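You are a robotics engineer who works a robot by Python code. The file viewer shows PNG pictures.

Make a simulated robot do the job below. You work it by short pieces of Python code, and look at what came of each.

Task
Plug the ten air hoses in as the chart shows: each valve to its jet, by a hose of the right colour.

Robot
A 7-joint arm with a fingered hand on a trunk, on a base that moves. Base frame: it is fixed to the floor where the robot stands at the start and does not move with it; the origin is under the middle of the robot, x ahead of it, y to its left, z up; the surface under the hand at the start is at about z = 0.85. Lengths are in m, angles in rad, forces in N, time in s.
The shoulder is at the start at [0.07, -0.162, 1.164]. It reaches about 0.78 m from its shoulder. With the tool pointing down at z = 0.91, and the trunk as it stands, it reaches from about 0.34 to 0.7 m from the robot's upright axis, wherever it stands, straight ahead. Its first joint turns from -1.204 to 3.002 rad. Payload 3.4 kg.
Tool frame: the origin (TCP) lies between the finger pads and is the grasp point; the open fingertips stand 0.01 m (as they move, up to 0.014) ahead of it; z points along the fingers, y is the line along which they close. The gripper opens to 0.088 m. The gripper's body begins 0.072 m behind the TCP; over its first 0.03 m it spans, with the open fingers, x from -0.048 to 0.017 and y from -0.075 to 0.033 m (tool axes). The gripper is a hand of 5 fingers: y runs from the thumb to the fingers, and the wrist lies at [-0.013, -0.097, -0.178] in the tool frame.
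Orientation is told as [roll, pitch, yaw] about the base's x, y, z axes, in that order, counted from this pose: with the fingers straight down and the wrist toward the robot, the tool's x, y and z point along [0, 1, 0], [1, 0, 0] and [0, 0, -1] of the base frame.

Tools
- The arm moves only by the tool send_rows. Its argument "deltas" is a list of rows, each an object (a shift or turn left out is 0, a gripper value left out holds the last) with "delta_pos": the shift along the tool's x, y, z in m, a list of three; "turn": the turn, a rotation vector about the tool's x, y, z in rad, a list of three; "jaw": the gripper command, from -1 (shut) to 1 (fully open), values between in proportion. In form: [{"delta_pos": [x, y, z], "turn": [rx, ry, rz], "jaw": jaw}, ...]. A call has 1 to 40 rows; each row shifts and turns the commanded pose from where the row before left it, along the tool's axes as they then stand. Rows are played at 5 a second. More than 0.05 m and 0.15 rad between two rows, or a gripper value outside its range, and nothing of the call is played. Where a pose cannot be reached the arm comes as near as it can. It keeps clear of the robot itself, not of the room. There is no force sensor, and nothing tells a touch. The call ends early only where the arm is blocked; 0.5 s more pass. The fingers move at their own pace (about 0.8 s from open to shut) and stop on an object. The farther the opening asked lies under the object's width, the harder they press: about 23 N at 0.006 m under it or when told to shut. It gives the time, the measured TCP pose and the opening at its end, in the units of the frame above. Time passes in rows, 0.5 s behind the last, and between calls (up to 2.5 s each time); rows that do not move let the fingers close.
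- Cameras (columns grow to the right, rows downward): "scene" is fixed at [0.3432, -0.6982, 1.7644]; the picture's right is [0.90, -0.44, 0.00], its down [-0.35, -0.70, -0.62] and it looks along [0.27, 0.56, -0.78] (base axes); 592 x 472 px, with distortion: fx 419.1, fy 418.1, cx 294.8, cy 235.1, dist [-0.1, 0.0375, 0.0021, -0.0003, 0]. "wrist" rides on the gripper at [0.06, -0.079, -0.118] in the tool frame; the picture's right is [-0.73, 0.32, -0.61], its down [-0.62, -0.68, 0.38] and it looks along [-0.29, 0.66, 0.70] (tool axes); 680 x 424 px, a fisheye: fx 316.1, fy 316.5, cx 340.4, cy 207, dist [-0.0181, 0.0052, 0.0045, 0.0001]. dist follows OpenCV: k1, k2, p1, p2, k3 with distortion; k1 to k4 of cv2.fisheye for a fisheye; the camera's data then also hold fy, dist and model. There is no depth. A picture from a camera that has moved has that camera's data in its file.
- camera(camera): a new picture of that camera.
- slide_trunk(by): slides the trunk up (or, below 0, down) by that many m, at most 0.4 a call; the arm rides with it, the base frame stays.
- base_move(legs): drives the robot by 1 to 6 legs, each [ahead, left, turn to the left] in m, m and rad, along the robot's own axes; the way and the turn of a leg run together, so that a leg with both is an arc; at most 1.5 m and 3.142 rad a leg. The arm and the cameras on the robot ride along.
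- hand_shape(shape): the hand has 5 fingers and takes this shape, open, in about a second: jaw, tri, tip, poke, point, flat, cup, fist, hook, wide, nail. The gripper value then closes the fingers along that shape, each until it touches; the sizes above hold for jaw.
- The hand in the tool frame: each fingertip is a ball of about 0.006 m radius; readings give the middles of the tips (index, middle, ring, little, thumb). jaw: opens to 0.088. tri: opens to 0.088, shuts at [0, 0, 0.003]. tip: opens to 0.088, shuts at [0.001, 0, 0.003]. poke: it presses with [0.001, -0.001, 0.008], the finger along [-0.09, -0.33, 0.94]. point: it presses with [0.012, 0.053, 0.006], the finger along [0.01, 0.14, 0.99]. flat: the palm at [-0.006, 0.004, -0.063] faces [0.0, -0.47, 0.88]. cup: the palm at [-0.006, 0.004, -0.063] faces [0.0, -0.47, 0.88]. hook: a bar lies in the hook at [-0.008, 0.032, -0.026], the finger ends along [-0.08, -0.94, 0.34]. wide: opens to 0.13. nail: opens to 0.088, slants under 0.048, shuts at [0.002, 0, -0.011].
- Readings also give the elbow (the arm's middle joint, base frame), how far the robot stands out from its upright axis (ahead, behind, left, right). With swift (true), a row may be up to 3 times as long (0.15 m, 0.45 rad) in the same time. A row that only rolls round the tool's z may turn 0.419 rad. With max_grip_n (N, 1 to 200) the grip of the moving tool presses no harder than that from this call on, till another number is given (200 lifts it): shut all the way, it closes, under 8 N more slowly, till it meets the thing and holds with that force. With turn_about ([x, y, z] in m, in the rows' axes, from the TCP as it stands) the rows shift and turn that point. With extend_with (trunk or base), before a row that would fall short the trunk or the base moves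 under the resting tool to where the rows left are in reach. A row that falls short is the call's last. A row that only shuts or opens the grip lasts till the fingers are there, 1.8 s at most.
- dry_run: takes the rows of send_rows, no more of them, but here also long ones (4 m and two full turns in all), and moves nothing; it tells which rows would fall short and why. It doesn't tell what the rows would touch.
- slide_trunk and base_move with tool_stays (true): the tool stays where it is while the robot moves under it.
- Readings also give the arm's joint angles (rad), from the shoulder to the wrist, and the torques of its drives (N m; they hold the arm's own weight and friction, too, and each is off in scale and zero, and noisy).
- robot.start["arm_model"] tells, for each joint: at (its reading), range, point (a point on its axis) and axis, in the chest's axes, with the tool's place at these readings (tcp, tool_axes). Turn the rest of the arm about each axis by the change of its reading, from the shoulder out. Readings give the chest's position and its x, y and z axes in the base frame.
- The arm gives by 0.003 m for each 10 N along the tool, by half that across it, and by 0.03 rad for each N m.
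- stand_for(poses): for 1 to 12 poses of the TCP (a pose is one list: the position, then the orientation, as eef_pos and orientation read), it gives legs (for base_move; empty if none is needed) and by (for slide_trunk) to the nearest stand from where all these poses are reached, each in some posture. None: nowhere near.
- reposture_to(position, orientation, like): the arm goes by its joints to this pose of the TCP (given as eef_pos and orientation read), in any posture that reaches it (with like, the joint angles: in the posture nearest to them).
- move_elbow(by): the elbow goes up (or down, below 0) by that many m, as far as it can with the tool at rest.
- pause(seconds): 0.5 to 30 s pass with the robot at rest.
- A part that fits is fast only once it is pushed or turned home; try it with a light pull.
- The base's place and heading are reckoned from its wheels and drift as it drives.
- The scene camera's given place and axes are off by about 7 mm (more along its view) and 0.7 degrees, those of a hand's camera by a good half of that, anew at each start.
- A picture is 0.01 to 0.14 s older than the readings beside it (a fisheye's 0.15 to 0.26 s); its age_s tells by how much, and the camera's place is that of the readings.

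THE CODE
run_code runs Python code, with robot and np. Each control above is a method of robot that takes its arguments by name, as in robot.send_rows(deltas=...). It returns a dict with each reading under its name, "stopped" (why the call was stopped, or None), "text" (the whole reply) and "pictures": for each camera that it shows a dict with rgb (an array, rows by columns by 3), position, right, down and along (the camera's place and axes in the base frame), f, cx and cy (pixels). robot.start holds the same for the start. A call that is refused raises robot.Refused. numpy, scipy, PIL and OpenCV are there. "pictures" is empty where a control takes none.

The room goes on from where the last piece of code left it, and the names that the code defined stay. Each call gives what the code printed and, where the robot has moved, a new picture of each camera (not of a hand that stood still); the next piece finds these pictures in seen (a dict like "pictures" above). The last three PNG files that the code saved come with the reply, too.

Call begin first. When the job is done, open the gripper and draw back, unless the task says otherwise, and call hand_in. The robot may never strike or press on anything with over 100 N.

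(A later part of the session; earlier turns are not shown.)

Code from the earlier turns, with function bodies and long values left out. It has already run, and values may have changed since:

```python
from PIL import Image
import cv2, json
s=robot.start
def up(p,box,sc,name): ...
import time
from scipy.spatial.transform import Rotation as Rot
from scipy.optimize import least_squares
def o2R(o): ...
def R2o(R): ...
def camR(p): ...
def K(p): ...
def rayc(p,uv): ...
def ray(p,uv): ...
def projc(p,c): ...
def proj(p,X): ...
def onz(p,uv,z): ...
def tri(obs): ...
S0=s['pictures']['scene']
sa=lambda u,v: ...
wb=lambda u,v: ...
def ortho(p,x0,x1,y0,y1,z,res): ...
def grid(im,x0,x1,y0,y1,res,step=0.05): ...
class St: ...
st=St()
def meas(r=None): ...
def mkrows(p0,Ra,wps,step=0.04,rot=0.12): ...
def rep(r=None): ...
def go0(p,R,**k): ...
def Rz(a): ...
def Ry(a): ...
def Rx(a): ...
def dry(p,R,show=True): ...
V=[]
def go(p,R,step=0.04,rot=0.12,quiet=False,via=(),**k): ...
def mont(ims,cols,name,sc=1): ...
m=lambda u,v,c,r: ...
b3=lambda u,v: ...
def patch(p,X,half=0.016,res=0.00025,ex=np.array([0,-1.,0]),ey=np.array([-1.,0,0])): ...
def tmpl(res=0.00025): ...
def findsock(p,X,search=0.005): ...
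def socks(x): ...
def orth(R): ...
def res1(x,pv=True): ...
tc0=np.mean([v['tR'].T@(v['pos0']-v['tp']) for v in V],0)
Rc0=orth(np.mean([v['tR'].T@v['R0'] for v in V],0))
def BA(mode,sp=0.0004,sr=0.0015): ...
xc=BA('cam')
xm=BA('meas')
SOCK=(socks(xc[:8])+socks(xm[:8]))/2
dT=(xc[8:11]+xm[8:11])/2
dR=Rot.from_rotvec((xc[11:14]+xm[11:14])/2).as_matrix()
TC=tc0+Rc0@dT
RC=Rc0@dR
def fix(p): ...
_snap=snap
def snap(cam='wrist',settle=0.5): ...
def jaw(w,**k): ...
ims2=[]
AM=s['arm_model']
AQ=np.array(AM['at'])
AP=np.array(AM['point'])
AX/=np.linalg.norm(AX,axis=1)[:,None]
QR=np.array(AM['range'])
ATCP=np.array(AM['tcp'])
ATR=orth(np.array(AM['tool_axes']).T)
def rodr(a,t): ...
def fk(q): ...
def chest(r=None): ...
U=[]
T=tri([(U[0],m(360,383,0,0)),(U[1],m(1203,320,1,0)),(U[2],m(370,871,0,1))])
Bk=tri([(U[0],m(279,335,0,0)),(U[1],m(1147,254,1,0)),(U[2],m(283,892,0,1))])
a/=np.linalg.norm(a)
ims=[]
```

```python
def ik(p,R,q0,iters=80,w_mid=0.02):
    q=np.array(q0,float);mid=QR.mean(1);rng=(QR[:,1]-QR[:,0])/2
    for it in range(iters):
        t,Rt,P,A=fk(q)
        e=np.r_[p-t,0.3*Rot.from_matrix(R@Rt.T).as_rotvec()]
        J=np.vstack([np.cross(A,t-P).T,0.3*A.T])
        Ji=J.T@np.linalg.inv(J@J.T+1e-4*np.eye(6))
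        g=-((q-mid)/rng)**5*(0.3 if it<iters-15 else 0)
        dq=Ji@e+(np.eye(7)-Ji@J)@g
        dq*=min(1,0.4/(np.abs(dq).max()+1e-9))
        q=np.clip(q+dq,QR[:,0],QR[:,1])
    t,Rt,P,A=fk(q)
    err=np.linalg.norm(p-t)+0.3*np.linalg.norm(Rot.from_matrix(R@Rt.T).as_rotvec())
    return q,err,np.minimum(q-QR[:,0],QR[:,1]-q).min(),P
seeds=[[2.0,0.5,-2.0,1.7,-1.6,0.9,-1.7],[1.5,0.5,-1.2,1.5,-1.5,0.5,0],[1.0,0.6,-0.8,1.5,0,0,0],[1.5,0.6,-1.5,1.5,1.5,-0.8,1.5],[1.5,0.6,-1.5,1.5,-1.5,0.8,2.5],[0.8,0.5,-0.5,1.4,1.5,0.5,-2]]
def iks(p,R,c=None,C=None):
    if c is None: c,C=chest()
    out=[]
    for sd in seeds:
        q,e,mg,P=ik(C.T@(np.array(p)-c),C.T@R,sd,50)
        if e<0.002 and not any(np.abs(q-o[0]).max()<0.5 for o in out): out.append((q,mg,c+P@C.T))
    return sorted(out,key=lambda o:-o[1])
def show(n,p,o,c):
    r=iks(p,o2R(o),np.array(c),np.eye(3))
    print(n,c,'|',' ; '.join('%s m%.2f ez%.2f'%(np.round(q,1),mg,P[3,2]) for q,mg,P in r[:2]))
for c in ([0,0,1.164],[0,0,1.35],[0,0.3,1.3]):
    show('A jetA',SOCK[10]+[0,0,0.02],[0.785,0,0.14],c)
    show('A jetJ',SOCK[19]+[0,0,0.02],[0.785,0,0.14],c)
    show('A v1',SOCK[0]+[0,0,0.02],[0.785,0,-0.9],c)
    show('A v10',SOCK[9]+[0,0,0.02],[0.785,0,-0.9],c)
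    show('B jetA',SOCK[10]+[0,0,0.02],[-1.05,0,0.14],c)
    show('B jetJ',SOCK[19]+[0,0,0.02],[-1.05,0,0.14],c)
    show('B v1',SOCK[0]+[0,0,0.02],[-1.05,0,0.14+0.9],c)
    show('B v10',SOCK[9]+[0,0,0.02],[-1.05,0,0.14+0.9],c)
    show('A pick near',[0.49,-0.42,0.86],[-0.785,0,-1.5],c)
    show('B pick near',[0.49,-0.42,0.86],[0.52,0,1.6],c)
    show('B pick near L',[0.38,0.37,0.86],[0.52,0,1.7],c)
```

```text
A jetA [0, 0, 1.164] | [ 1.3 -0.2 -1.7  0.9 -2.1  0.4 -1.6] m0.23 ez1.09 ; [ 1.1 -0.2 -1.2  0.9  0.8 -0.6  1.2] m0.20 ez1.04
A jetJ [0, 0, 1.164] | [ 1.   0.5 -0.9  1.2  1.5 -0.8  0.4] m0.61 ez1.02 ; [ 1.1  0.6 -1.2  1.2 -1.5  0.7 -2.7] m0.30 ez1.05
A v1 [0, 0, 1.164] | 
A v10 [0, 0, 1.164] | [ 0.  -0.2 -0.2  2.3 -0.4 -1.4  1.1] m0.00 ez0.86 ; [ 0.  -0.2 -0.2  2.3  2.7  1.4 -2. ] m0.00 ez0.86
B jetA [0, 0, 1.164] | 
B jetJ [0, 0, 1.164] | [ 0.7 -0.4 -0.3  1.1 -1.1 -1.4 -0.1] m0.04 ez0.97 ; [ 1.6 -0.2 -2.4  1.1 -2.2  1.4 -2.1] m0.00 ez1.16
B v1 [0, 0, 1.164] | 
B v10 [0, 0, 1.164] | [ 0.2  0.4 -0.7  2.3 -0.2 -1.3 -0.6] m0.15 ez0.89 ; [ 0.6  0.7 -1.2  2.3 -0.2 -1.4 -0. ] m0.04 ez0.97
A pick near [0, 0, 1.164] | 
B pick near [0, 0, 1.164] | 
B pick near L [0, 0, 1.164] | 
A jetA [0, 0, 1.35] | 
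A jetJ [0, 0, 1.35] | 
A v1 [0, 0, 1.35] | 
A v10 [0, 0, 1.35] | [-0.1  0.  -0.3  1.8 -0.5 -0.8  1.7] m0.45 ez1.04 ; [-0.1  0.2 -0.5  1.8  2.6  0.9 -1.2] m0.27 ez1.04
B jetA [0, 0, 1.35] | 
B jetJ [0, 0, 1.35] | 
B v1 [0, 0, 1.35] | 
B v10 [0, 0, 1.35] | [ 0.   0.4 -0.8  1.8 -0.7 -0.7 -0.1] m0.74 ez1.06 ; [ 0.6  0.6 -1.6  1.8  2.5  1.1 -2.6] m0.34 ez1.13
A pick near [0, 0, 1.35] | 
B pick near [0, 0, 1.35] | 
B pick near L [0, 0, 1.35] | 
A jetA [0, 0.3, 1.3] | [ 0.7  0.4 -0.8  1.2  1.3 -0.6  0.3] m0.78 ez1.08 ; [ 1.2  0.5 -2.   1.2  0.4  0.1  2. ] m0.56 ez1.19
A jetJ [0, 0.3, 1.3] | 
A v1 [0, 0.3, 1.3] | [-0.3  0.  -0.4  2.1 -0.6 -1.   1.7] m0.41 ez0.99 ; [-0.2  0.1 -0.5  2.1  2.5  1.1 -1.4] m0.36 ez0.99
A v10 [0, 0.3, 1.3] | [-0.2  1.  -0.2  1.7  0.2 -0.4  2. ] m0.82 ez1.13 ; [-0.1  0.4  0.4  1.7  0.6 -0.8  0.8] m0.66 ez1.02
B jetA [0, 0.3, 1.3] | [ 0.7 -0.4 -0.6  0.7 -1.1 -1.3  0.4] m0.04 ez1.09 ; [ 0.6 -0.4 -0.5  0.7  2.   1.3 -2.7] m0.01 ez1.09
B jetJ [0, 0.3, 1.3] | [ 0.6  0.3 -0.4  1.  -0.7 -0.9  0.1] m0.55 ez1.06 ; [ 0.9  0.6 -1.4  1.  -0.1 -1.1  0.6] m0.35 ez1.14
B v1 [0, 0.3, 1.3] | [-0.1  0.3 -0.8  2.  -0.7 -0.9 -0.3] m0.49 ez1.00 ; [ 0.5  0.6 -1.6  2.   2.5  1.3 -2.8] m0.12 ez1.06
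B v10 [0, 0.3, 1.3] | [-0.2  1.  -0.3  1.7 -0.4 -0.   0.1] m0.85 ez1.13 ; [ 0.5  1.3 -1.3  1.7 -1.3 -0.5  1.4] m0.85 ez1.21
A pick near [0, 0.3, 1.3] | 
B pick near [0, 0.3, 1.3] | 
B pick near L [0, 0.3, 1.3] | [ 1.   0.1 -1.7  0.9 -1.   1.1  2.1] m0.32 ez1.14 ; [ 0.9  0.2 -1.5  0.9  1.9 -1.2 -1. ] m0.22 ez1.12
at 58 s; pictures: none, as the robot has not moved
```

```python
# plug model: t measured from body's front face toward the tip
PM=dict(rb=0.0071,lb=0.0265,rs=0.0036,ls=0.0118)
def pieces(PM=PM):
    rb,lb,rs,ls=PM['rb'],PM['lb'],PM['rs'],PM['ls']
    return [[(0,rb),(-lb,rb)],[(0,rs),(ls-0.003,rs),(ls-0.0004,0.0017)],[(-lb,0.005),(-lb-0.008,0.004)],[(-lb-0.008,0.003),(-lb-0.03,0.0045)]]
def frame(a):
    a=a/np.linalg.norm(a);h=np.eye(3)[np.abs(a).argmin()];e1=np.cross(a,h);e1/=np.linalg.norm(e1);return np.array([e1,np.cross(a,e1),a]).T
ANG=np.linspace(0,2*np.pi,49)[:-1]
def sil(p,F,Rp,PM=PM,sp=1.5):
    hulls=[];L3=[]
    for pc in pieces(PM):
        L=np.vstack([np.c_[r*np.cos(ANG),r*np.sin(ANG),np.full(48,t)] for t,r in pc])
        uv=proj(p,F+L@Rp.T).astype(np.float32);h=cv2.convexHull(uv,returnPoints=False)[:,0]
        hulls.append(uv[h]);L3.append(L[h])
    out=[]
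    for k in range(3):
        H=hulls[k];L=L3[k];c=H.mean(0);acc=0
        for i in range(len(H)):
            j=(i+1)%len(H);d=H[j]-H[i];ln=np.linalg.norm(d)
            if ln<1e-6: continue
            n=np.array([d[1],-d[0]])/ln
            if n@(H[i]-c)<0:n=-n
            while acc<ln:
                f=acc/ln;acc+=sp;u=H[i]+f*d;uo=u+n*1.0
                if any(cv2.pointPolygonTest(hulls[m_],(float(uo[0]),float(uo[1])),True)>-1.5 for m_ in range(4) if m_!=k): continue
                out.append((k,L[i]+f*(L[j]-L[i]),u,n))
            acc-=ln
    return out,hulls
from scipy.ndimage import map_coordinates
def chroma(p):
    if 'chr' not in p:
        im=p['rgb'].astype(np.float32); im=im/np.array([1.05,0.99,0.95],np.float32) if p['model']=='fisheye' else im
        mx=im.max(2);p['chr']=(mx-im.min(2))
    return p['chr']
def edges(p,S,rng=4,mask=None):
    if not S: return []
    C=chroma(p);ts=np.arange(-rng-2,rng+2.01,0.25)
    U=np.array([x[2] for x in S]);N=np.array([x[3] for x in S]);Pts=U[:,None]+ts[None,:,None]*N[:,None]
    pr=map_coordinates(C,[Pts[...,1],Pts[...,0]],order=1,mode='nearest');out=[]
    for x,q in zip(S,pr):
        g=q[:-8]-q[8:];g=g*np.exp(-0.5*(ts[4:-4]/(1.5*rng))**2);i=g[4:-4].argmax()+8
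        hi=q[max(0,i-8):i].max();lo=q[i:i+9].min()
        if hi-lo<40 or lo>50: continue
        mid=(hi+lo)/2;seg=q[i-6:i+7];k=np.where((seg[:-1]>=mid)&(seg[1:]<mid))[0]
        if not len(k): continue
        k=k[np.abs(k-6).argmin()];t=ts[i-6+k]+0.25*(seg[k]-mid)/(seg[k]-seg[k+1]);e=x[2]+t*x[3]
        if mask is not None and mask[int(np.clip(round(e[1]),0,mask.shape[0]-1)),int(np.clip(round(e[0]),0,mask.shape[1]-1))]: continue
        out.append((x[0],x[1],e,x[3]))
    return out
def fitplug(views,F,a,prior=None,rngs=(6,4,3,2,2),masks=None,size=False,bias=0.0):
    F=np.array(F,float);a=np.array(a,float)/np.linalg.norm(a)
    for rng in rngs:
        Rp=frame(a);E=[]
        for k,p in enumerate(views):
            e=edges(p,sil(p,F,Rp,sp=1.5 if p['model']=='fisheye' else 1.0)[0],rng,None if masks is None else masks[k])
            E.append([np.array([x[i] for x in e]) for i in range(4)] if e else None)
        def res(x):
            Rq=Rp@Rot.from_rotvec([x[3]*20,x[4]*20,0]).as_matrix();out=[]
            for p,e in zip(views,E):
                if e is None: continue
                L=e[1].copy()
                if size:
                    b=e[0]==0;L[b,:2]*=1+x[5]/PM['rb'];L[b,2]*=1+x[6]/PM['lb'];b=e[0]==1;L[b,:2]*=1+x[7]/PM['rs'];L[b,2]*=1+x[8]/PM['ls']
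                out.append((((proj(p,F+x[:3]+L@Rq.T)-e[2])*e[3]).sum(1)+bias)/0.35)
            out.append(x/0.01)
            if prior: out.append(prior(F+x[:3],Rq[:,2]))
            return np.concatenate(out)
        npix=sum(len(e[0]) for e in E if e is not None)
        def rho(z):
            o=np.vstack([z,np.ones_like(z),np.zeros_like(z)]);zz=z[:npix];c=2.0 if rng<=3 else 16.
            o[0,:npix]=c*np.log1p(zz/c);o[1,:npix]=1/(1+zz/c);return o
        f=least_squares(res,np.zeros(9 if size else 5),loss=rho,x_scale=0.001,diff_step=None,max_nfev=25);x=f.x
        F=F+x[:3];a=(Rp@Rot.from_rotvec([x[3]*20,x[4]*20,0]).as_matrix())[:,2]
    return dict(F=F,a=a,tip=F+a*PM['ls'],n=npix,rms=float(np.median(np.abs(f.fun[:npix]))*0.35*1.48) if npix else 9,x=x,E=E)
def overlay(p,fit,half=60,sc=5,k=0,pts=()):
    c=proj(p,fit['F']-fit['a']*0.012)[0];x0,y0=int(c[0])-half,int(c[1])-half
    M=np.array([[sc,0,-x0*sc],[0,sc,-y0*sc]],np.float32);im=cv2.warpAffine(p['rgb'],M,(2*half*sc,2*half*sc),flags=cv2.INTER_CUBIC)
    T=lambda u:tuple(np.round((np.array(u)-[x0,y0])*sc).astype(int).tolist())
    for x in sil(p,fit['F'],frame(fit['a']))[0]: cv2.circle(im,T(x[2]),1,(0,255,0),-1)
    if fit.get('E') and fit['E'][k] is not None:
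        for e in fit['E'][k][2]: cv2.circle(im,T(e),1,(255,255,255),-1)
    for X in pts: cv2.drawMarker(im,T(proj(p,X)[0]),(0,255,255),0,14,1)
    return im
F0=T[0]-a*0.011
t0=time.time();ft=fitplug(U,F0,a,size=True);print(time.time()-t0,{k:v for k,v in ft.items() if k!='E'},ft['x']*1000)
ims=[]
for u in U:
    f1=fitplug([u],ft['F'],ft['a'],prior=lambda F,a:np.array([(F[2]-0.859)/0.0001,a[2]/0.002]),size=True);print(f1['F'],f1['a'],f1['rms'],f1['x'][5:]*1000)
    f2=fitplug([u],ft['F'],ft['a']);print('  free',f2['F'],f2['a'],f2['rms'])
    ims.append(overlay(u,f2))
mont(ims,3,'a.png')
```

```text
0.7231757640838623 {'F': array([ 0.5533, -0.371 ,  0.8595]), 'a': array([ 0.0734, -0.9951,  0.066 ]), 'tip': array([ 0.5542, -0.3827,  0.8603]), 'n': 318, 'rms': 0.40511992948197967, 'x': array([ 0.    ,  0.    , -0.    , -0.    , -0.    ,  0.    , -0.0013, -0.0002,  0.0006])} [ 0.0021  0.016  -0.0114 -0.0345 -0.0067  0.0058 -1.3458 -0.2084  0.619 ]
[ 0.5538 -0.3713  0.859 ] [ 0.1003 -0.995   0.0001] 0.1244514801043928 [ 0.0005 -1.314  -0.2019  0.995 ]
  free [ 0.5539 -0.3721  0.8591] [ 0.0465 -0.989   0.1407] 0.23318093275561172
[ 0.5535 -0.3705  0.859 ] [ 0.1111 -0.9938 -0.0004] 0.1474440421060624 [ 0.021  -0.7699 -0.3498  1.9369]
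  free [ 0.5535 -0.3716  0.8592] [ 0.0881 -0.9952  0.0427] 0.1957909096945122
[ 0.5532 -0.3708  0.859 ] [ 0.0736 -0.9973  0.0001] 0.12194517976101105 [-0.0273 -1.5314 -0.1827  0.9736]
  free [ 0.5533 -0.372   0.8577] [ 0.066  -0.9892  0.1308] 0.2182467209165475
at 58 s; pictures: a.png
```

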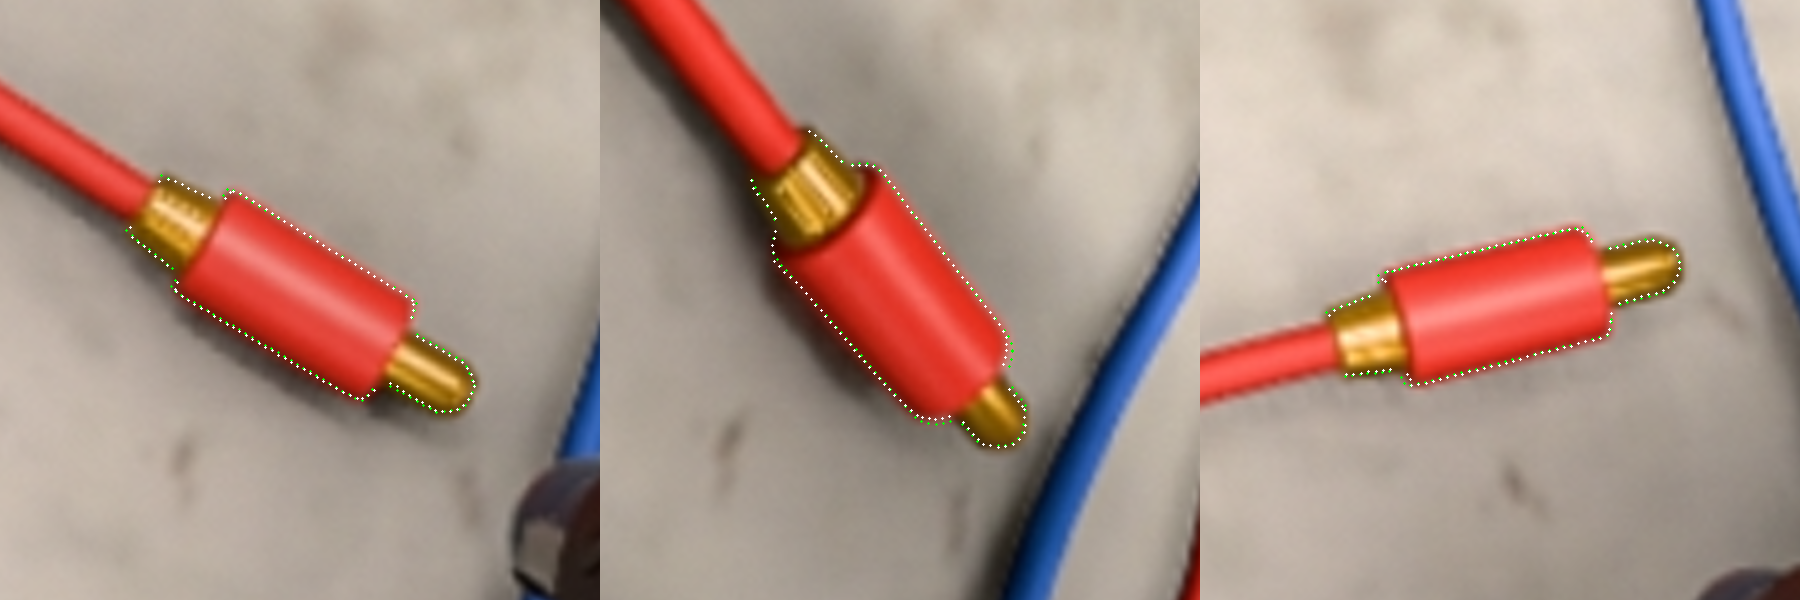

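```python
PM.update(rb=0.0071,lb=0.026,rs=0.0034,ls=0.0123)
def pieces(PM=PM):
    rb,lb,rs,ls=PM['rb'],PM['lb'],PM['rs'],PM['ls']
    return [[(0,rb-0.0009),(-0.0009,rb),(-lb+0.0009,rb),(-lb,rb-0.0009)],[(0,rs),(ls-0.003,rs),(ls-0.0003,0.0016)],[(-lb,0.0049),(-lb-0.008,0.0039)],[(-lb-0.008,0.003),(-lb-0.03,0.0045)]]
ft=fitplug(U,ft['F'],ft['a'],size=True);print(ft['F'],ft['a'],ft['rms'],ft['x'][5:]*1000)
DN=np.array([0,0,-1.]);UP=-DN
def graspR(a,phi,mode='A'):
    s_=np.array([a[0],a[1],0.]);s_/=np.linalg.norm(s_)
    z=np.sin(phi)*s_+np.cos(phi)*DN
    x=-np.cos(phi)*s_+np.sin(phi)*DN
    if mode=='B': x=-x
    return np.array([x,np.cross(z,x),z]).T
Rg=graspR(ft['a'],0.785);G=ft['F']-0.017*ft['a'];Pg=G-0.003*Rg[:,2];print(R2o(Rg),Pg)
dry(Pg,Rg)
jaw(0.036)
go(Pg+[0,0,0.03],Rg);p=snap();print(st.r['joint angles'],st.r['elbow'],st.r['fingertips'])
f1=fitplug([p],ft['F'],ft['a'],prior=lambda F,a:np.array([(F[2]-ft['F'][2])/0.0005,(a[2]-ft['a'][2])/0.02]));print(f1['F'],f1['a'],f1['rms'])
tips=np.array(st.r['fingertips'])
Image.fromarray(overlay(p,f1,100,4,pts=p['fp']+tips[[0,4]]@p['fR'].T)).save('a.png')
```

```text
[ 0.5533 -0.3714  0.8596] [ 0.0721 -0.9953  0.0644] 0.33336132197114615 [ 0.0158 -0.0968 -0.0413 -0.3967]
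[-0.785  -0.      0.0723] [ 0.5519 -0.3524  0.8606]
every row is in reach
fingertips at the last pose, as now bent (base frame): [[0.583, -0.353, 0.857], [0.547, -0.329, 0.893], [0.544, -0.335, 0.907], [0.544, -0.339, 0.918], [0.52, -0.356, 0.858]]
t 61.6 p [ 0.551  -0.3521  0.8892] o [-0.781, 0.002, 0.071] w 0.0345 err [-0.934   0.3056 -1.4148] [ 0.0038  0.0023 -0.0013] stop None
[1.712, 0.878, -2.274, 1.766, -2.658, 1.227, -2.096] [0.287, -0.3852, 1.1735] [[0.0005, 0.0238, 0.003], [-0.0079, -0.0033, -0.0392], [-0.0213, -0.0053, -0.0472], [-0.0293, -0.0071, -0.0515], [0.0006, -0.0247, 0.003]]
[ 0.5521 -0.3695  0.8604] [ 0.0963 -0.9947  0.0367] 0.15456236149428065
at 62 s; pictures: scene, wrist, a.png
```

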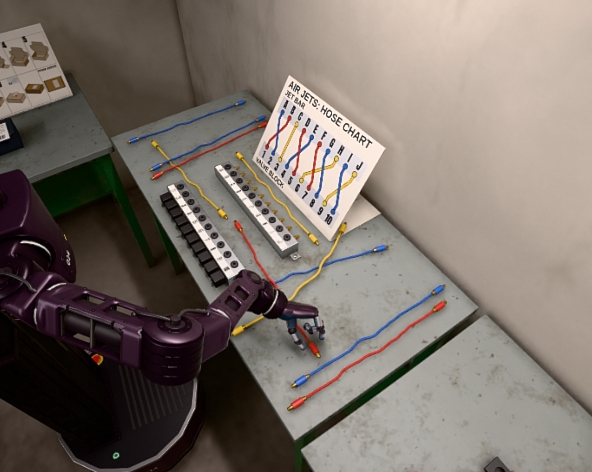

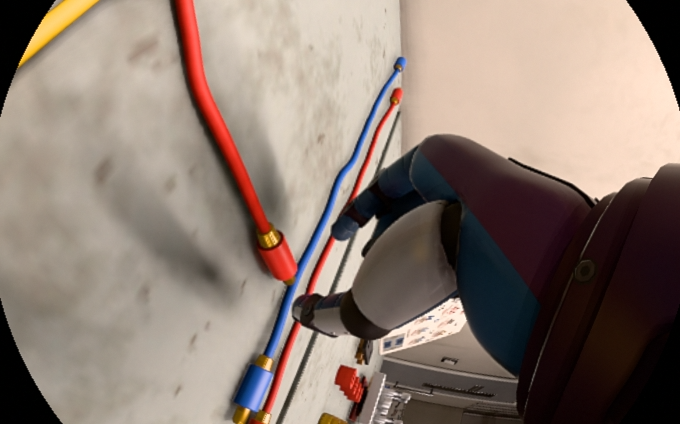

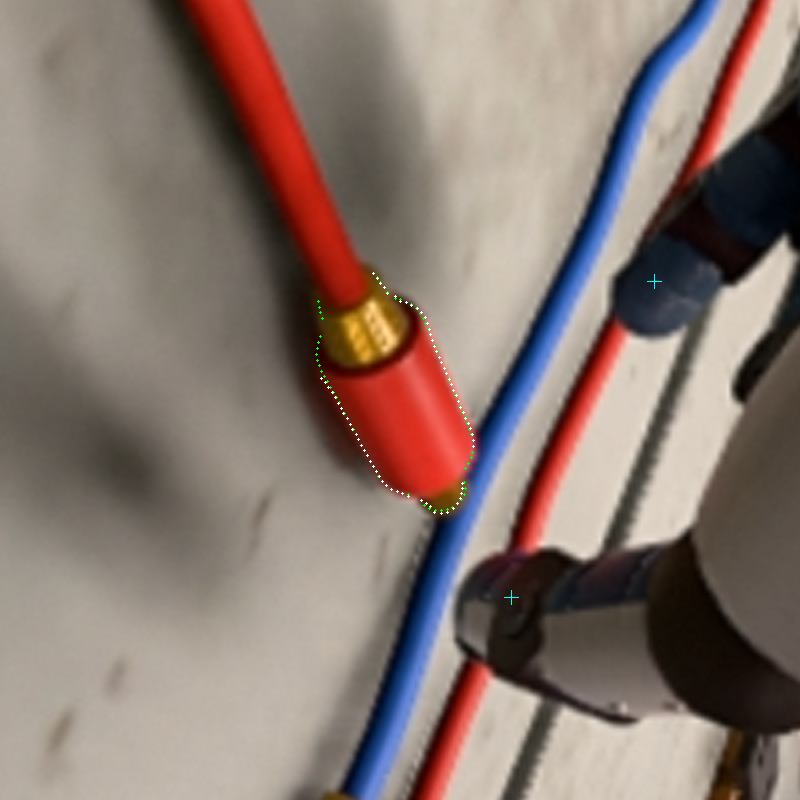

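```python
def toT(p,X): return p['fR'].T@(X-p['fp'])
G=(f1['F']+ft['F'])/2-0.017*ft['a'];G[2]=0.859;Pg=G-0.003*Rg[:,2]
go(Pg+[0,0,0.001],Rg,step=0.01);seq=[snap()];print(st.r['fingertips'])
jaw(0.0);seq.append(snap());print(st.r['grip_width'],st.r['fingertips']);rep()
go(Pg+[0,0,0.03],Rg,step=0.008);seq.append(snap());print(st.r['grip_width'],st.r['fingertips'])
ims=[]
Ft=toT(seq[0],f1['F']);at=seq[0]['fR'].T@f1['a']
for p in seq:
    tips=np.array(p['r']['fingertips'])
    f2=fitplug([p],p['fp']+p['fR']@Ft,p['fR']@at,rngs=(4,3,2,2))
    print(toT(p,f2['F']),p['fR'].T@f2['a'],f2['rms'],f2['n'])
    ims.append(overlay(p,f2,60,5,pts=p['fp']+tips[[0,4]]@p['fR'].T))
mont(ims,3,'a.png')
```

```text
t 63.1 p [ 0.5502 -0.3506  0.8612] o [-0.779, 0.002, 0.07] w 0.0345 err [-1.1141  0.8409 -0.9222] [ 0.0058  0.0024 -0.0023] stop None
[[0.0005, 0.0238, 0.003], [-0.0079, -0.0033, -0.0392], [-0.0213, -0.0053, -0.0472], [-0.0293, -0.0071, -0.0515], [0.0006, -0.0247, 0.003]]
0.0092 [[0.0008, 0.0114, 0.0025], [-0.0076, -0.0024, -0.0483], [-0.0209, -0.0048, -0.054], [-0.03, -0.0052, -0.0591], [-0.0003, -0.0097, 0.0025]]
t 66.1 p [ 0.55   -0.3506  0.8614] o [-0.779, 0.002, 0.07] w 0.0092 err [-1.3141  0.8409 -0.7222] [ 0.0058  0.0024 -0.0023] stop None
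t 67.8 p [ 0.5496 -0.3503  0.8887] o [-0.779, 0.002, 0.07] w 0.0097 err [-1.7141  1.1409 -2.4222] [ 0.0058  0.0024 -0.0023] stop None
0.0097 [[0.0008, 0.0114, 0.0025], [-0.0073, -0.002, -0.0498], [-0.0209, -0.0043, -0.0553], [-0.0312, -0.0057, -0.0595], [0.0013, -0.0086, 0.002]]
[-0.0121  0.0005  0.0134] [-0.7115  0.0873  0.6972] 0.29390412085841927 57
[-0.0115 -0.0008  0.0139] [-0.7179  0.0191  0.6959] 0.06052584304755261 22
[-0.0108 -0.0015  0.0126] [-0.7468 -0.0111  0.665 ] 0.27566506203234575 34
at 68 s; pictures: scene, wrist, a.png
```

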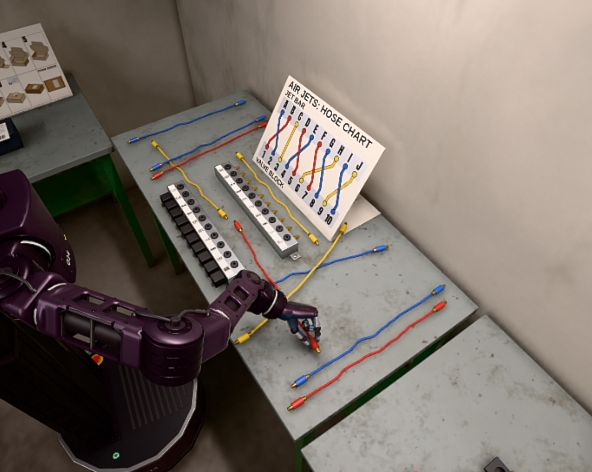

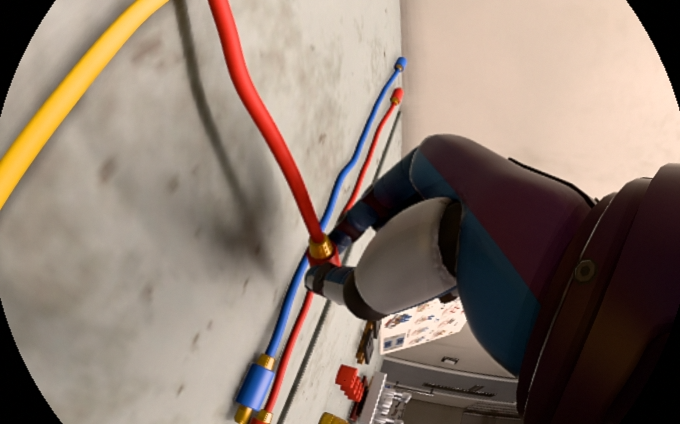

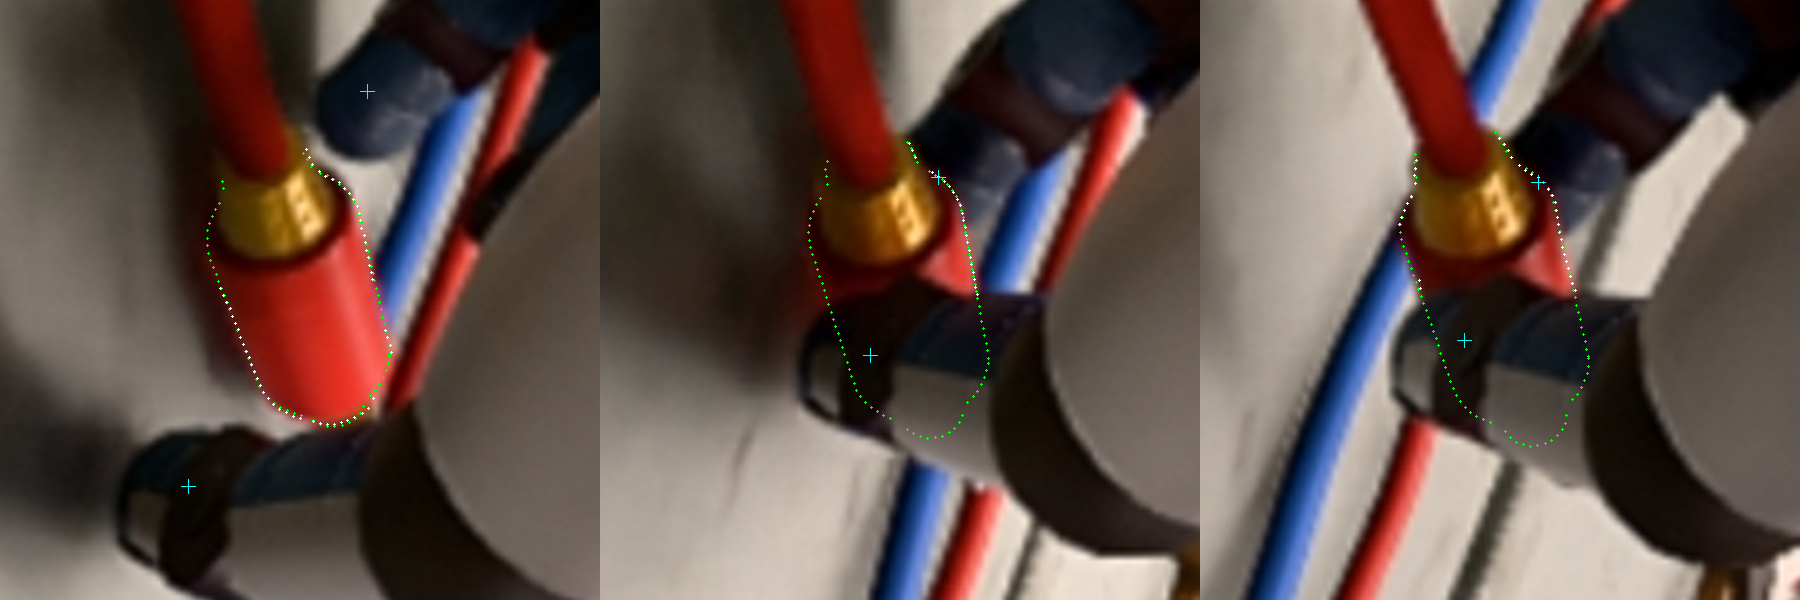

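```python
go(Pg+[0,0,0.0015],Rg,step=0.008);jaw(0.034)
go(Pg+[0,0,0.06],Rg,step=0.02)
go([0.50,-0.25,1.12],o2R([0,0,0]))
print(st.r['joint angles'],st.r['elbow'])
TH=0.139;EU=np.array([np.sin(TH),-np.cos(TH),0]);EV=np.array([np.cos(TH),np.sin(TH),0])
def insR(yaw,phi=0.52): return o2R([-(np.pi/2-phi),0,TH+yaw])
def score(poses,c,h,q0=[0.6,0.5,-0.8,1.4,0.3,-0.7,0.2],verbose=False):
    C=Rz(h);q=np.array(q0);ms=[]
    for p,R in poses:
        q,e,mg,P=ik(C.T@(np.array(p)-c),C.T@R,q,40)
        if verbose: print(np.round(q,2),'e%.3f m%.2f'%(e,mg),'elbow',c+C@P[3])
        ms.append(mg if e<0.003 else -e)
    return min(ms)
S9=SOCK[8];SJ=SOCK[19]
for h in (0.14,0.6,1.0):
  for u in (-0.3,-0.15,0,0.15,0.3):
    for z in (1.2,1.32):
        c=EV*0.08+EU*(S9@EU+u)+[0,0,z]
        print(h,u,z,np.round([score([ps],c,h) for ps in [(S9+UP*0.02,insR(0)),(S9+UP*0.02,insR(1.57)),(SJ+UP*0.02,insR(0)),(S9+EV*0.08-EU*0.28-UP*0.035,graspR(-EU,0.52,'B')),(S9-UP*0.035,graspR(-EV,0.52,'B')),(S9+EV*0.3-UP*0.035,graspR(EV,0.52,'B'))]],2))
```

```text
t 70.3 p [ 0.5499 -0.3528  0.8633] o [-0.779, 0.002, 0.07] w 0.0093 err [-1.4141 -1.3591  0.6778] [ 0.0058  0.0024 -0.0023] stop None
t 73.2 p [ 0.5512 -0.351   0.9204] o [-0.779, 0.002, 0.07] w 0.0341 err [-0.1141  0.4409 -0.7222] [ 0.0058  0.0024 -0.0023] stop None
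t 75.7 p [ 0.5014 -0.2509  1.1198] o [0.001, 0.002, 0.0] w 0.0341 err [ 1.4 -0.9 -0.2] [ 0.001  0.002 -0.   ] stop None
[2.215, 1.114, -1.901, 1.93, -1.691, 1.262, -2.304] [0.2014, -0.4253, 1.2509]
0.14 -0.3 1.2 [ 0.17  0.28  0.25  0.35 -0.02  0.3 ]
0.14 -0.3 1.32 [ 0.38  0.66  0.34  0.66 -0.04 -0.04]
0.14 -0.15 1.2 [0.06 0.09 0.14 0.18 0.16 0.14]
0.14 -0.15 1.32 [ 0.18  0.49  0.24  0.48  0.17 -0.04]
0.14 0 1.2 [-0.09  0.06 -0.05  0.18  0.29 -0.05]
0.14 0 1.32 [-0.04  0.47  0.    0.08  0.29 -0.1 ]
0.14 0.15 1.2 [-0.31  0.3  -0.22 -0.2   0.33 -0.26]
0.14 0.15 1.32 [-0.28  0.61 -0.26 -0.5   0.3  -0.29]
0.14 0.3 1.2 [-0.54  0.11 -0.43 -0.69 -0.1  -0.44]
0.14 0.3 1.32 [-0.43  0.13 -0.41 -0.64 -0.14 -0.44]
0.6 -0.3 1.2 [ 0.01  0.18 -0.13  0.23  0.12  0.35]
0.6 -0.3 1.32 [0.38 0.36 0.26 0.63 0.01 0.58]
0.6 -0.15 1.2 [0.06 0.05 0.21 0.1  0.35 0.23]
0.6 -0.15 1.32 [0.17 0.46 0.31 0.54 0.3  0.42]
0.6 0 1.2 [-0.09 -0.08  0.03  0.1   0.41  0.09]
0.6 0 1.32 [-0.02  0.35  0.13  0.43  0.44 -0.01]
0.6 0.15 1.2 [-0.26  0.12 -0.11  0.17  0.44 -0.04]
0.6 0.15 1.32 [-0.2   0.52 -0.03 -0.13  0.47 -0.1 ]
0.6 0.3 1.2 [-0.38  0.26 -0.17 -0.3   0.43 -0.15]
0.6 0.3 1.32 [-0.27  0.43 -0.17 -0.34  0.43 -0.19]
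1.0 -0.3 1.2 [ 0.01 -0.45  0.11  0.17  0.06  0.25]
1.0 -0.3 1.32 [ 0.25 -0.05  0.03  0.37  0.02  0.53]
1.0 -0.15 1.2 [-0.03 -0.11 -0.35  0.17  0.52  0.41]
1.0 -0.15 1.32 [ 0.11 -0.01  0.33  0.59 -0.01  0.46]
1.0 0 1.2 [-0.09 -0.08  0.11  0.06  0.26  0.26]
1.0 0 1.32 [-0.01  0.29  0.19  0.46  0.61  0.38]
1.0 0.15 1.2 [-0.22 -0.04  0.    0.16  0.59  0.18]
1.0 0.15 1.32 [-0.15  0.38  0.08  0.38  0.65 -0.03]
1.0 0.3 1.2 [-0.32  0.26 -0.07 -0.04  0.51 -0.08]
1.0 0.3 1.32 [-0.19  0.43 -0.09 -0.15  0.57 -0.13]
at 76 s; pictures: scene, wrist
```

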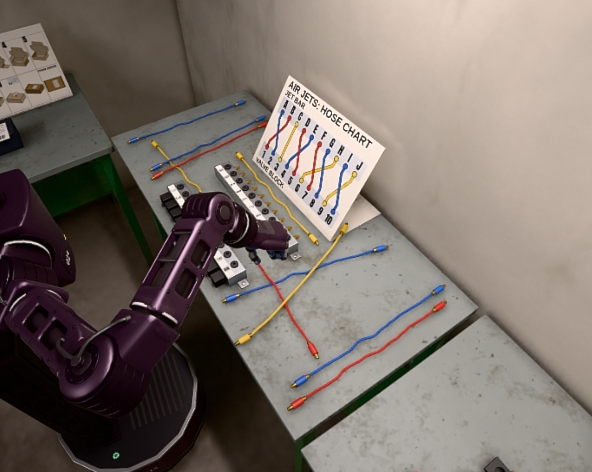

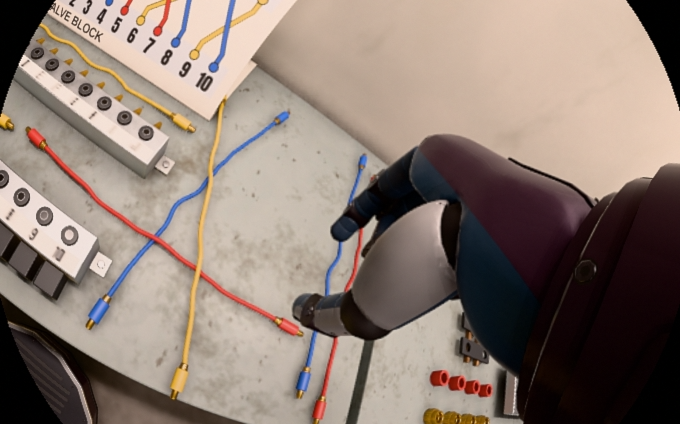

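```python
def sync():
    st.p,st.R=meas()
def trunk_to(z,**k):
    dz=z-st.r['chest position'][2]
    if abs(dz)>0.005: st.r=robot.slide_trunk(by=float(dz),**k); sync()
    if st.r['stopped']: print(st.r['stopped'])
def base_to(u,v=0.075,h=0.6,**k):
    x,y,th=st.r['robot x, y, heading'];t=EU*u+EV*v;d=Rz(th).T@(t-[x,y,0]);dh=h-th
    if abs(dh)>0.02:  # arc: body-frame constant twist
        M=np.array([[np.sin(dh),np.cos(dh)-1],[1-np.cos(dh),np.sin(dh)]])/dh; d=np.linalg.solve(M,d[:2])
    else: dh=0
    st.r=robot.base_move(legs=[[float(d[0]),float(d[1]),float(dh)]],**k);sync()
    x,y,th=st.r['robot x, y, heading'];print('base u,v,h',np.round([np.dot([x,y,0],EU),np.dot([x,y,0],EV),th],3),'stop',st.r['stopped'])
    if st.r['stopped']: raise RuntimeError(st.r['stopped'])
def repost(p,R,like):
    st.r=robot.reposture_to(position=[float(a) for a in p],orientation=[float(a) for a in R2o(R)],like=[float(a) for a in like]);st.p=np.array(p,float);st.R=R;rep();print(st.r['joint angles'],st.r['elbow'])
def uv(X): X=np.array(X);return np.array([X@EU,X@EV,X[...,2]]).T
def W(u,v,z): return EU*u+EV*v+UP*z
print(uv(onz(S0,[(0,185),(78,150),(68,97),(112,137),(242,90),(296,441),(478,307)],0.852)))
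print(uv(onz(S0,[(150,266),(178,274)],0.0)))
print(uv(SOCK[[0,9,10,19]]))
trunk_to(1.32)
c,C=chest()
for q,mg,P in iks([0.45,-0.2,1.2],o2R([0.2,0,0.3])): print(q,mg,P[3])
```

```text
[[-0.5628 -0.0219  0.852 ]
 [-0.5832  0.2426  0.852 ]
 [-0.9397  0.2979  0.852 ]
 [-0.5818  0.3641  0.852 ]
 [-0.5713  0.8832  0.852 ]
 [ 0.5852  0.3505  0.852 ]
 [ 0.5874  0.8968  0.852 ]]
[[-0.6634  0.2978  0.    ]
 [-0.5371  0.3983 -0.    ]]
[[-0.1984  0.4513  0.8941]
 [ 0.1436  0.4512  0.8941]
 [-0.1985  0.6113  0.8941]
 [ 0.1435  0.6114  0.8941]]
[ 1.7406  1.2891 -1.5666  2.1422 -1.6568  1.0478 -2.4677] 0.3659679651651555 [ 0.1814 -0.4521  1.3379]
[ 1.5442  1.283  -1.338   2.1425  1.4631 -1.1111  0.6669] 0.3025922147306195 [ 0.1842 -0.4516  1.3222]
at 78 s; pictures: scene, wrist
```

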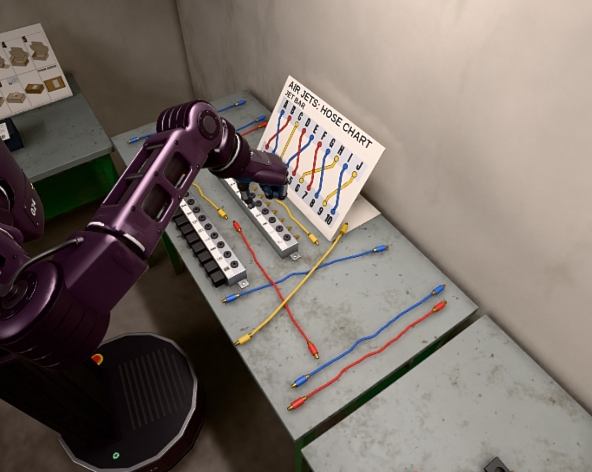

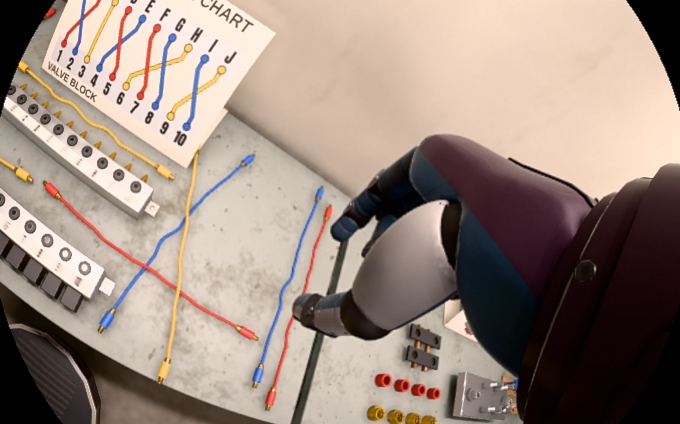

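```python
repost([0.45,-0.2,1.22],o2R([0.2,0,0.3]),[1.4,1.1,-1.2,2.0,1.4,-1.0,0.6])
base_to(0.22,0.07,0.55)
rep();print(st.r['joint angles'],st.r['chest position'])
```

```text
t 82.1 p [ 0.45   -0.2009  1.2198] o [0.202, -0.001, 0.301] w 0.034 err [ 0.  -0.9 -0.2] [ 0.0022 -0.0004  0.001 ] stop None
[1.592, 1.258, -1.267, 2.117, 1.532, -1.204, 0.66] [0.192, -0.4474, 1.3163]
base u,v,h [0.215 0.076 0.547] stop None
t 84.4 p [ 0.5858 -0.1421  1.2199] o [0.2, -0.002, 0.847] w 0.034 err [0. 0. 0.] [0. 0. 0.] stop None
[1.592, 1.26, -1.267, 2.115, 1.534, -1.204, 0.658] [0.1011, -0.2085, 1.3063]
at 84 s; pictures: scene, wrist
```

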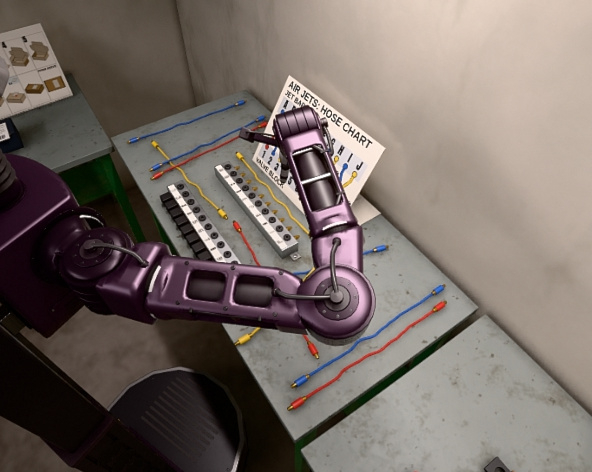

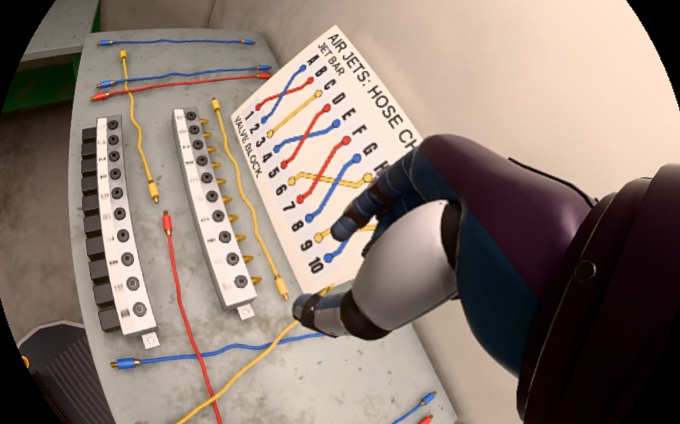

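```python
st.oR=np.eye(3);st.ot=np.zeros(3)   # world = oR@odo+ot
def meas(r=None):
    r=r or st.r
    return st.oR@np.array(r['eef_pos'])+st.ot,st.oR@o2R(r['orientation'])
def chest(r=None):
    r=r or st.r
    return st.oR@np.array(r['chest position'])+st.ot,st.oR@orth(np.array(r['chest axes']).T)
def setcam(p,pa,Ra):
    p['fp'],p['fR']=pa,Ra;p['position']=pa+Ra@TC;p['right'],p['down'],p['along']=(Ra@RC).T;return p
def fix(p):
    if 'pos0' not in p: p['pos0']=p['position'].copy();p['R0']=camR(p).copy()
    Ra=orth(p['R0'])@Rc0.T; pa=p['pos0']-Ra@tc0
    pa=st.oR@pa+st.ot;Ra=st.oR@Ra
    if 'r' in p:
        p['tp'],p['tR']=meas(p['r']);Ra=orth(Ra+p['tR']);pa=(pa+p['tp'])/2
    p['cp'],p['cR']=st.p.copy(),st.R.copy()
    return setcam(p,pa,Ra)
def applyodo(dRm,dt):
    st.oR=dRm@st.oR;st.ot=dRm@st.ot+dt;st.p=dRm@st.p+dt;st.R=dRm@st.R
def repost(p,R,like):
    po=st.oR.T@(np.array(p)-st.ot)
    st.r=robot.reposture_to(position=[float(a) for a in po],orientation=[float(a) for a in R2o(st.oR.T@R)],like=[float(a) for a in like]);st.p=np.array(p,float);st.R=R;rep();print(st.r['joint angles'],st.r['elbow'])
def basepose():
    x,y,th=st.r['robot x, y, heading'];b=st.oR@np.array([x,y,0])+st.ot;return b,th+np.arctan2(st.oR[1,0],st.oR[0,0])
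def base_to(u,v=0.07,h=0.55,**k):
    b,th=basepose();d=Rz(th).T@(EU*u+EV*v-b);dh=h-th
    if abs(dh)>0.02:
        M=np.array([[np.sin(dh),np.cos(dh)-1],[1-np.cos(dh),np.sin(dh)]])/dh; d=np.linalg.solve(M,d[:2])
    else: dh=0
    st.r=robot.base_move(legs=[[float(d[0]),float(d[1]),float(dh)]],**k);sync()
    b,th=basepose();print('base u,v,h',np.round([b@EU,b@EV,th],3),'stop',st.r['stopped'])
    if st.r['stopped']: raise RuntimeError(st.r['stopped'])
OCC=set()
def sockobs(p,search=0.005,minel=0.5,thr=0.75,off=np.zeros(3)):
    ob=[]
    for i in range(20):
        if i in OCC: continue
        d=SOCK[i]-p['position'];d/=np.linalg.norm(d)
        if -d[2]<minel or d@p['along']<0.4: continue
        u_,c,Y=findsock(p,SOCK[i]+off,search)
        if c>thr: ob.append((i,u_,c,Y))
    return ob
def localize(p,search=0.016,apply=True,minel=0.5):
    ob=sockobs(p,search,minel,0.72)
    if len(ob)<3: print('localize: only',len(ob)); return None
    D=np.array([o[3]-SOCK[o[0]] for o in ob]);md=np.median(D,0)
    ob=sockobs(p,0.004,minel,0.72,md)
    I=[o[0] for o in ob];Y=np.array([o[3] for o in ob]);c=Y.mean(0)
    f=least_squares(lambda x:np.r_[(((Y-c)@Rz(x[2]).T+c+[x[0],x[1],0])-SOCK[I])[:,:2].ravel()/0.0005,x[2]/0.01],[-md[0],-md[1],0],loss='soft_l1');x=f.x
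    print('localize n',len(ob),'shift mm',x[:2]*1000,'rot',round(x[2],4),'rms mm',round(np.sqrt(np.mean(f.fun**2))*0.5,2))
    if apply:
        dRm=Rz(x[2]);applyodo(dRm,c-dRm@c+[x[0],x[1],0]);fix(p)
    return x
go([0.50,-0.12,1.08],o2R([0.4,0,1.0]));p=snap();localize(p);print(st.r['joint angles'])
def topview(p,u0,u1,v0,v1,z=0.859,res=0.001,step=0.05):
    us=np.arange(u0,u1,res);vs=np.arange(v1,v0,-res);A,B=np.meshgrid(us,vs);P=A.reshape(-1,1)*EU+B.reshape(-1,1)*EV+UP*z
    q=proj(p,P).reshape(*A.shape,2).astype(np.float32);im=cv2.remap(p['rgb'],q[...,0],q[...,1],cv2.INTER_CUBIC)
    for v in np.arange(np.ceil(v0/step-1e-6)*step,v1,step):
        r=int(round((v1-v)/res));cv2.putText(im,'%.2f'%v,(2,r+4),0,0.4,(0,255,0),1)
        for u in np.arange(np.ceil(u0/step-1e-6)*step,u1,step): cv2.drawMarker(im,(int(round((u-u0)/res)),r),(0,255,0),0,5,1)
    for u in np.arange(np.ceil(u0/step-1e-6)*step,u1,step): cv2.putText(im,'%.2f'%u,(int(round((u-u0)/res))-16,12),0,0.4,(0,255,0),1)
    return im
Image.fromarray(topview(S0,-0.62,0.62,0.3,0.92)).save('a.png')
```

```text
t 86.0 p [ 0.5018 -0.1208  1.0812] o [0.399, 0.002, 1.003] w 0.034 err [ 1.8 -0.8  1.2] [-0.0022  0.0002  0.003 ] stop None
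localize n 15 shift mm [ 4.2801 -3.1016] rot -0.0085 rms mm 0.39
[1.223, 1.307, -1.463, 2.295, 1.283, -0.721, 0.709]
at 87 s; pictures: scene, wrist, a.png
```

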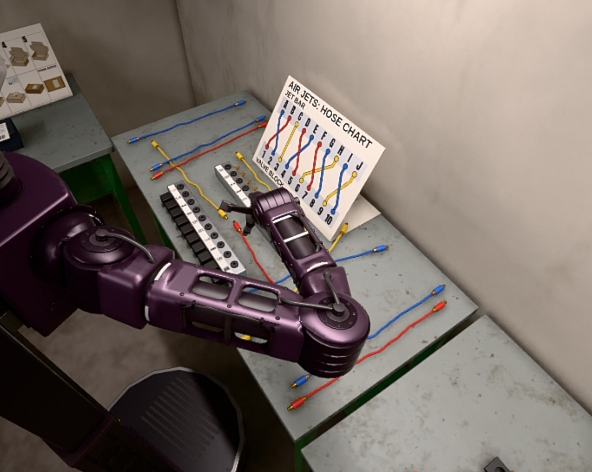

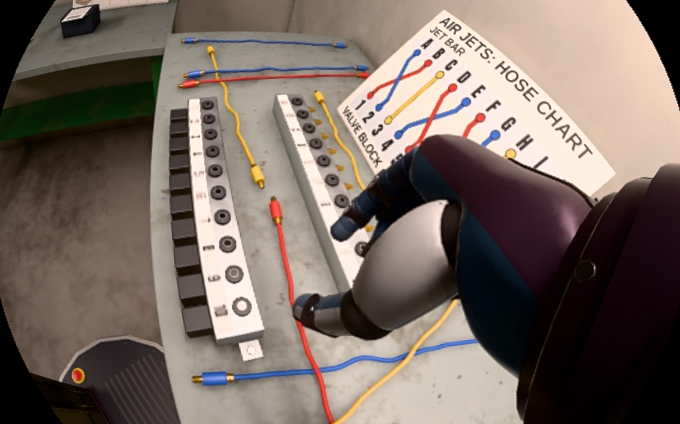

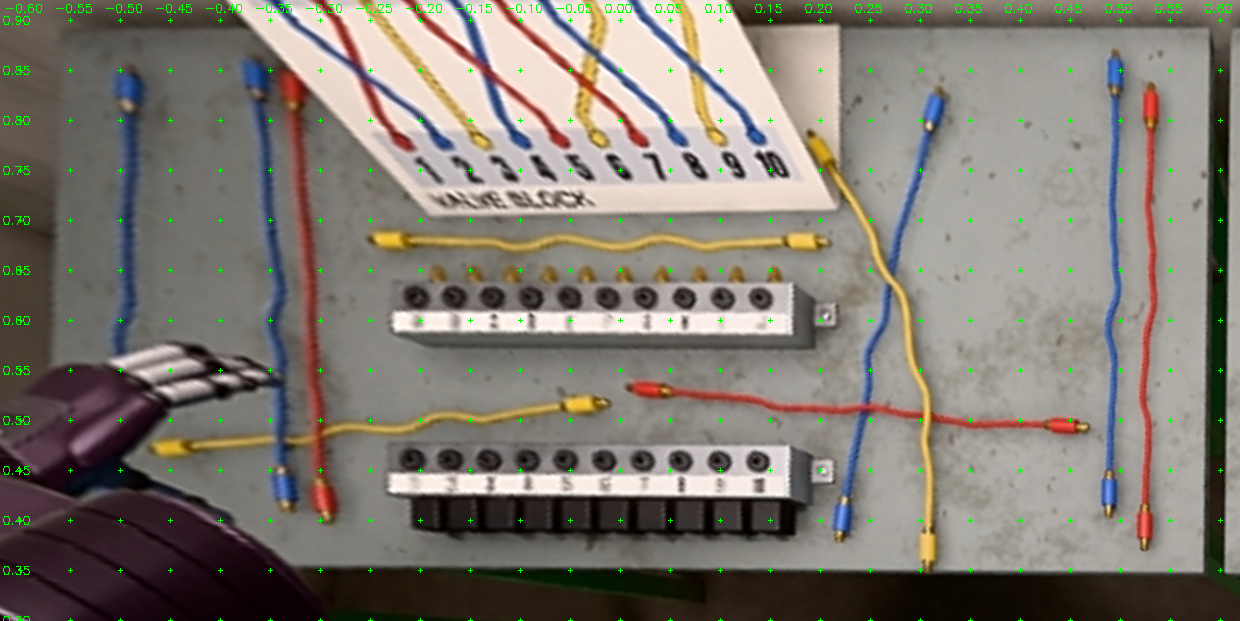

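```python
sc_pts=[(177,441),(194,468),(213,495),(233,523),(253,552),(274,582),(295,613),(318,645),(341,680),(365,713),(342,372),(362,396),(382,421),(404,447),(426,474),(449,501),(473,529),(497,559),(522,589),(549,620)]
sc_uv=np.array([sa(*q) for q in sc_pts]+[sa(661,1040)]);sc_X=np.vstack([SOCK-UP*0.001,ft['tip']])
Sp0=S0['position'].copy();SR0=orth(camR(S0))
f=least_squares(lambda x:np.r_[((projc(S0,(sc_X-Sp0-x[:3])@(SR0@Rot.from_rotvec(x[3:]).as_matrix()))-sc_uv)/0.35).ravel(),x[:3]/0.008,x[3:]/0.012],np.zeros(6))
print(f.x,np.sqrt(np.mean(f.fun[:-6]**2))*0.35,f.fun[-8:-6]*0.35)
SP=Sp0+f.x[:3];SR=SR0@Rot.from_rotvec(f.x[3:]).as_matrix()
def fixs(p):
    p=dict(p);p['position']=SP;p['right'],p['down'],p['along']=SR.T;return p
def snap(cam='wrist',settle=0.5):
    p=_snap(cam,settle)
    return fix(p) if cam=='wrist' else fixs(p)
S0=fixs(S0)
print(uv(onz(S0,[(0,185),(78,150),(68,97),(112,137),(242,90),(296,441),(478,307)],0.852)))
Gy=onz(S0,[(242,338)],0.859)[0];print(uv(Gy))
Rg=graspR(-EV,0.52,'B');d=dry(Gy+UP*0.07,Rg)
if d['text'].startswith('every'):
    go(Gy+UP*0.07,Rg);p=snap();print(st.r['joint angles'],st.r['elbow'])
    Image.fromarray(topview(p,0.2,0.45,0.3,0.55,res=0.0004,step=0.02)).save('a.png')
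```

```text
[-0.0068 -0.0036  0.008   0.0127 -0.0023 -0.0114] 0.1189789739915773 [0.0274 0.0863]
[[-0.5856 -0.0366  0.852 ]
 [-0.6138  0.2319  0.852 ]
 [-0.9842  0.2847  0.852 ]
 [-0.6158  0.356   0.852 ]
 [-0.6194  0.8907  0.852 ]
 [ 0.578   0.3534  0.852 ]
 [ 0.5734  0.9106  0.852 ]]
[0.3194 0.373  0.859 ]
every row is in reach
fingertips at the last pose, as now bent (base frame): [[0.409, -0.24, 0.927], [0.44, -0.262, 0.96], [0.456, -0.263, 0.96], [0.466, -0.262, 0.959], [0.416, -0.287, 0.927]]
t 88.5 p [ 0.4138 -0.2649  0.9284] o [0.523, -0.004, 1.723] w 0.034 err [ 0.0877 -0.2952 -0.6   ] [0.0035 0.0035 0.0047] stop None
[0.792, 1.358, -1.621, 1.936, 2.155, -0.737, -1.033] [0.4509, -0.5261, 1.2512]
at 89 s; pictures: scene, wrist, a.png
```

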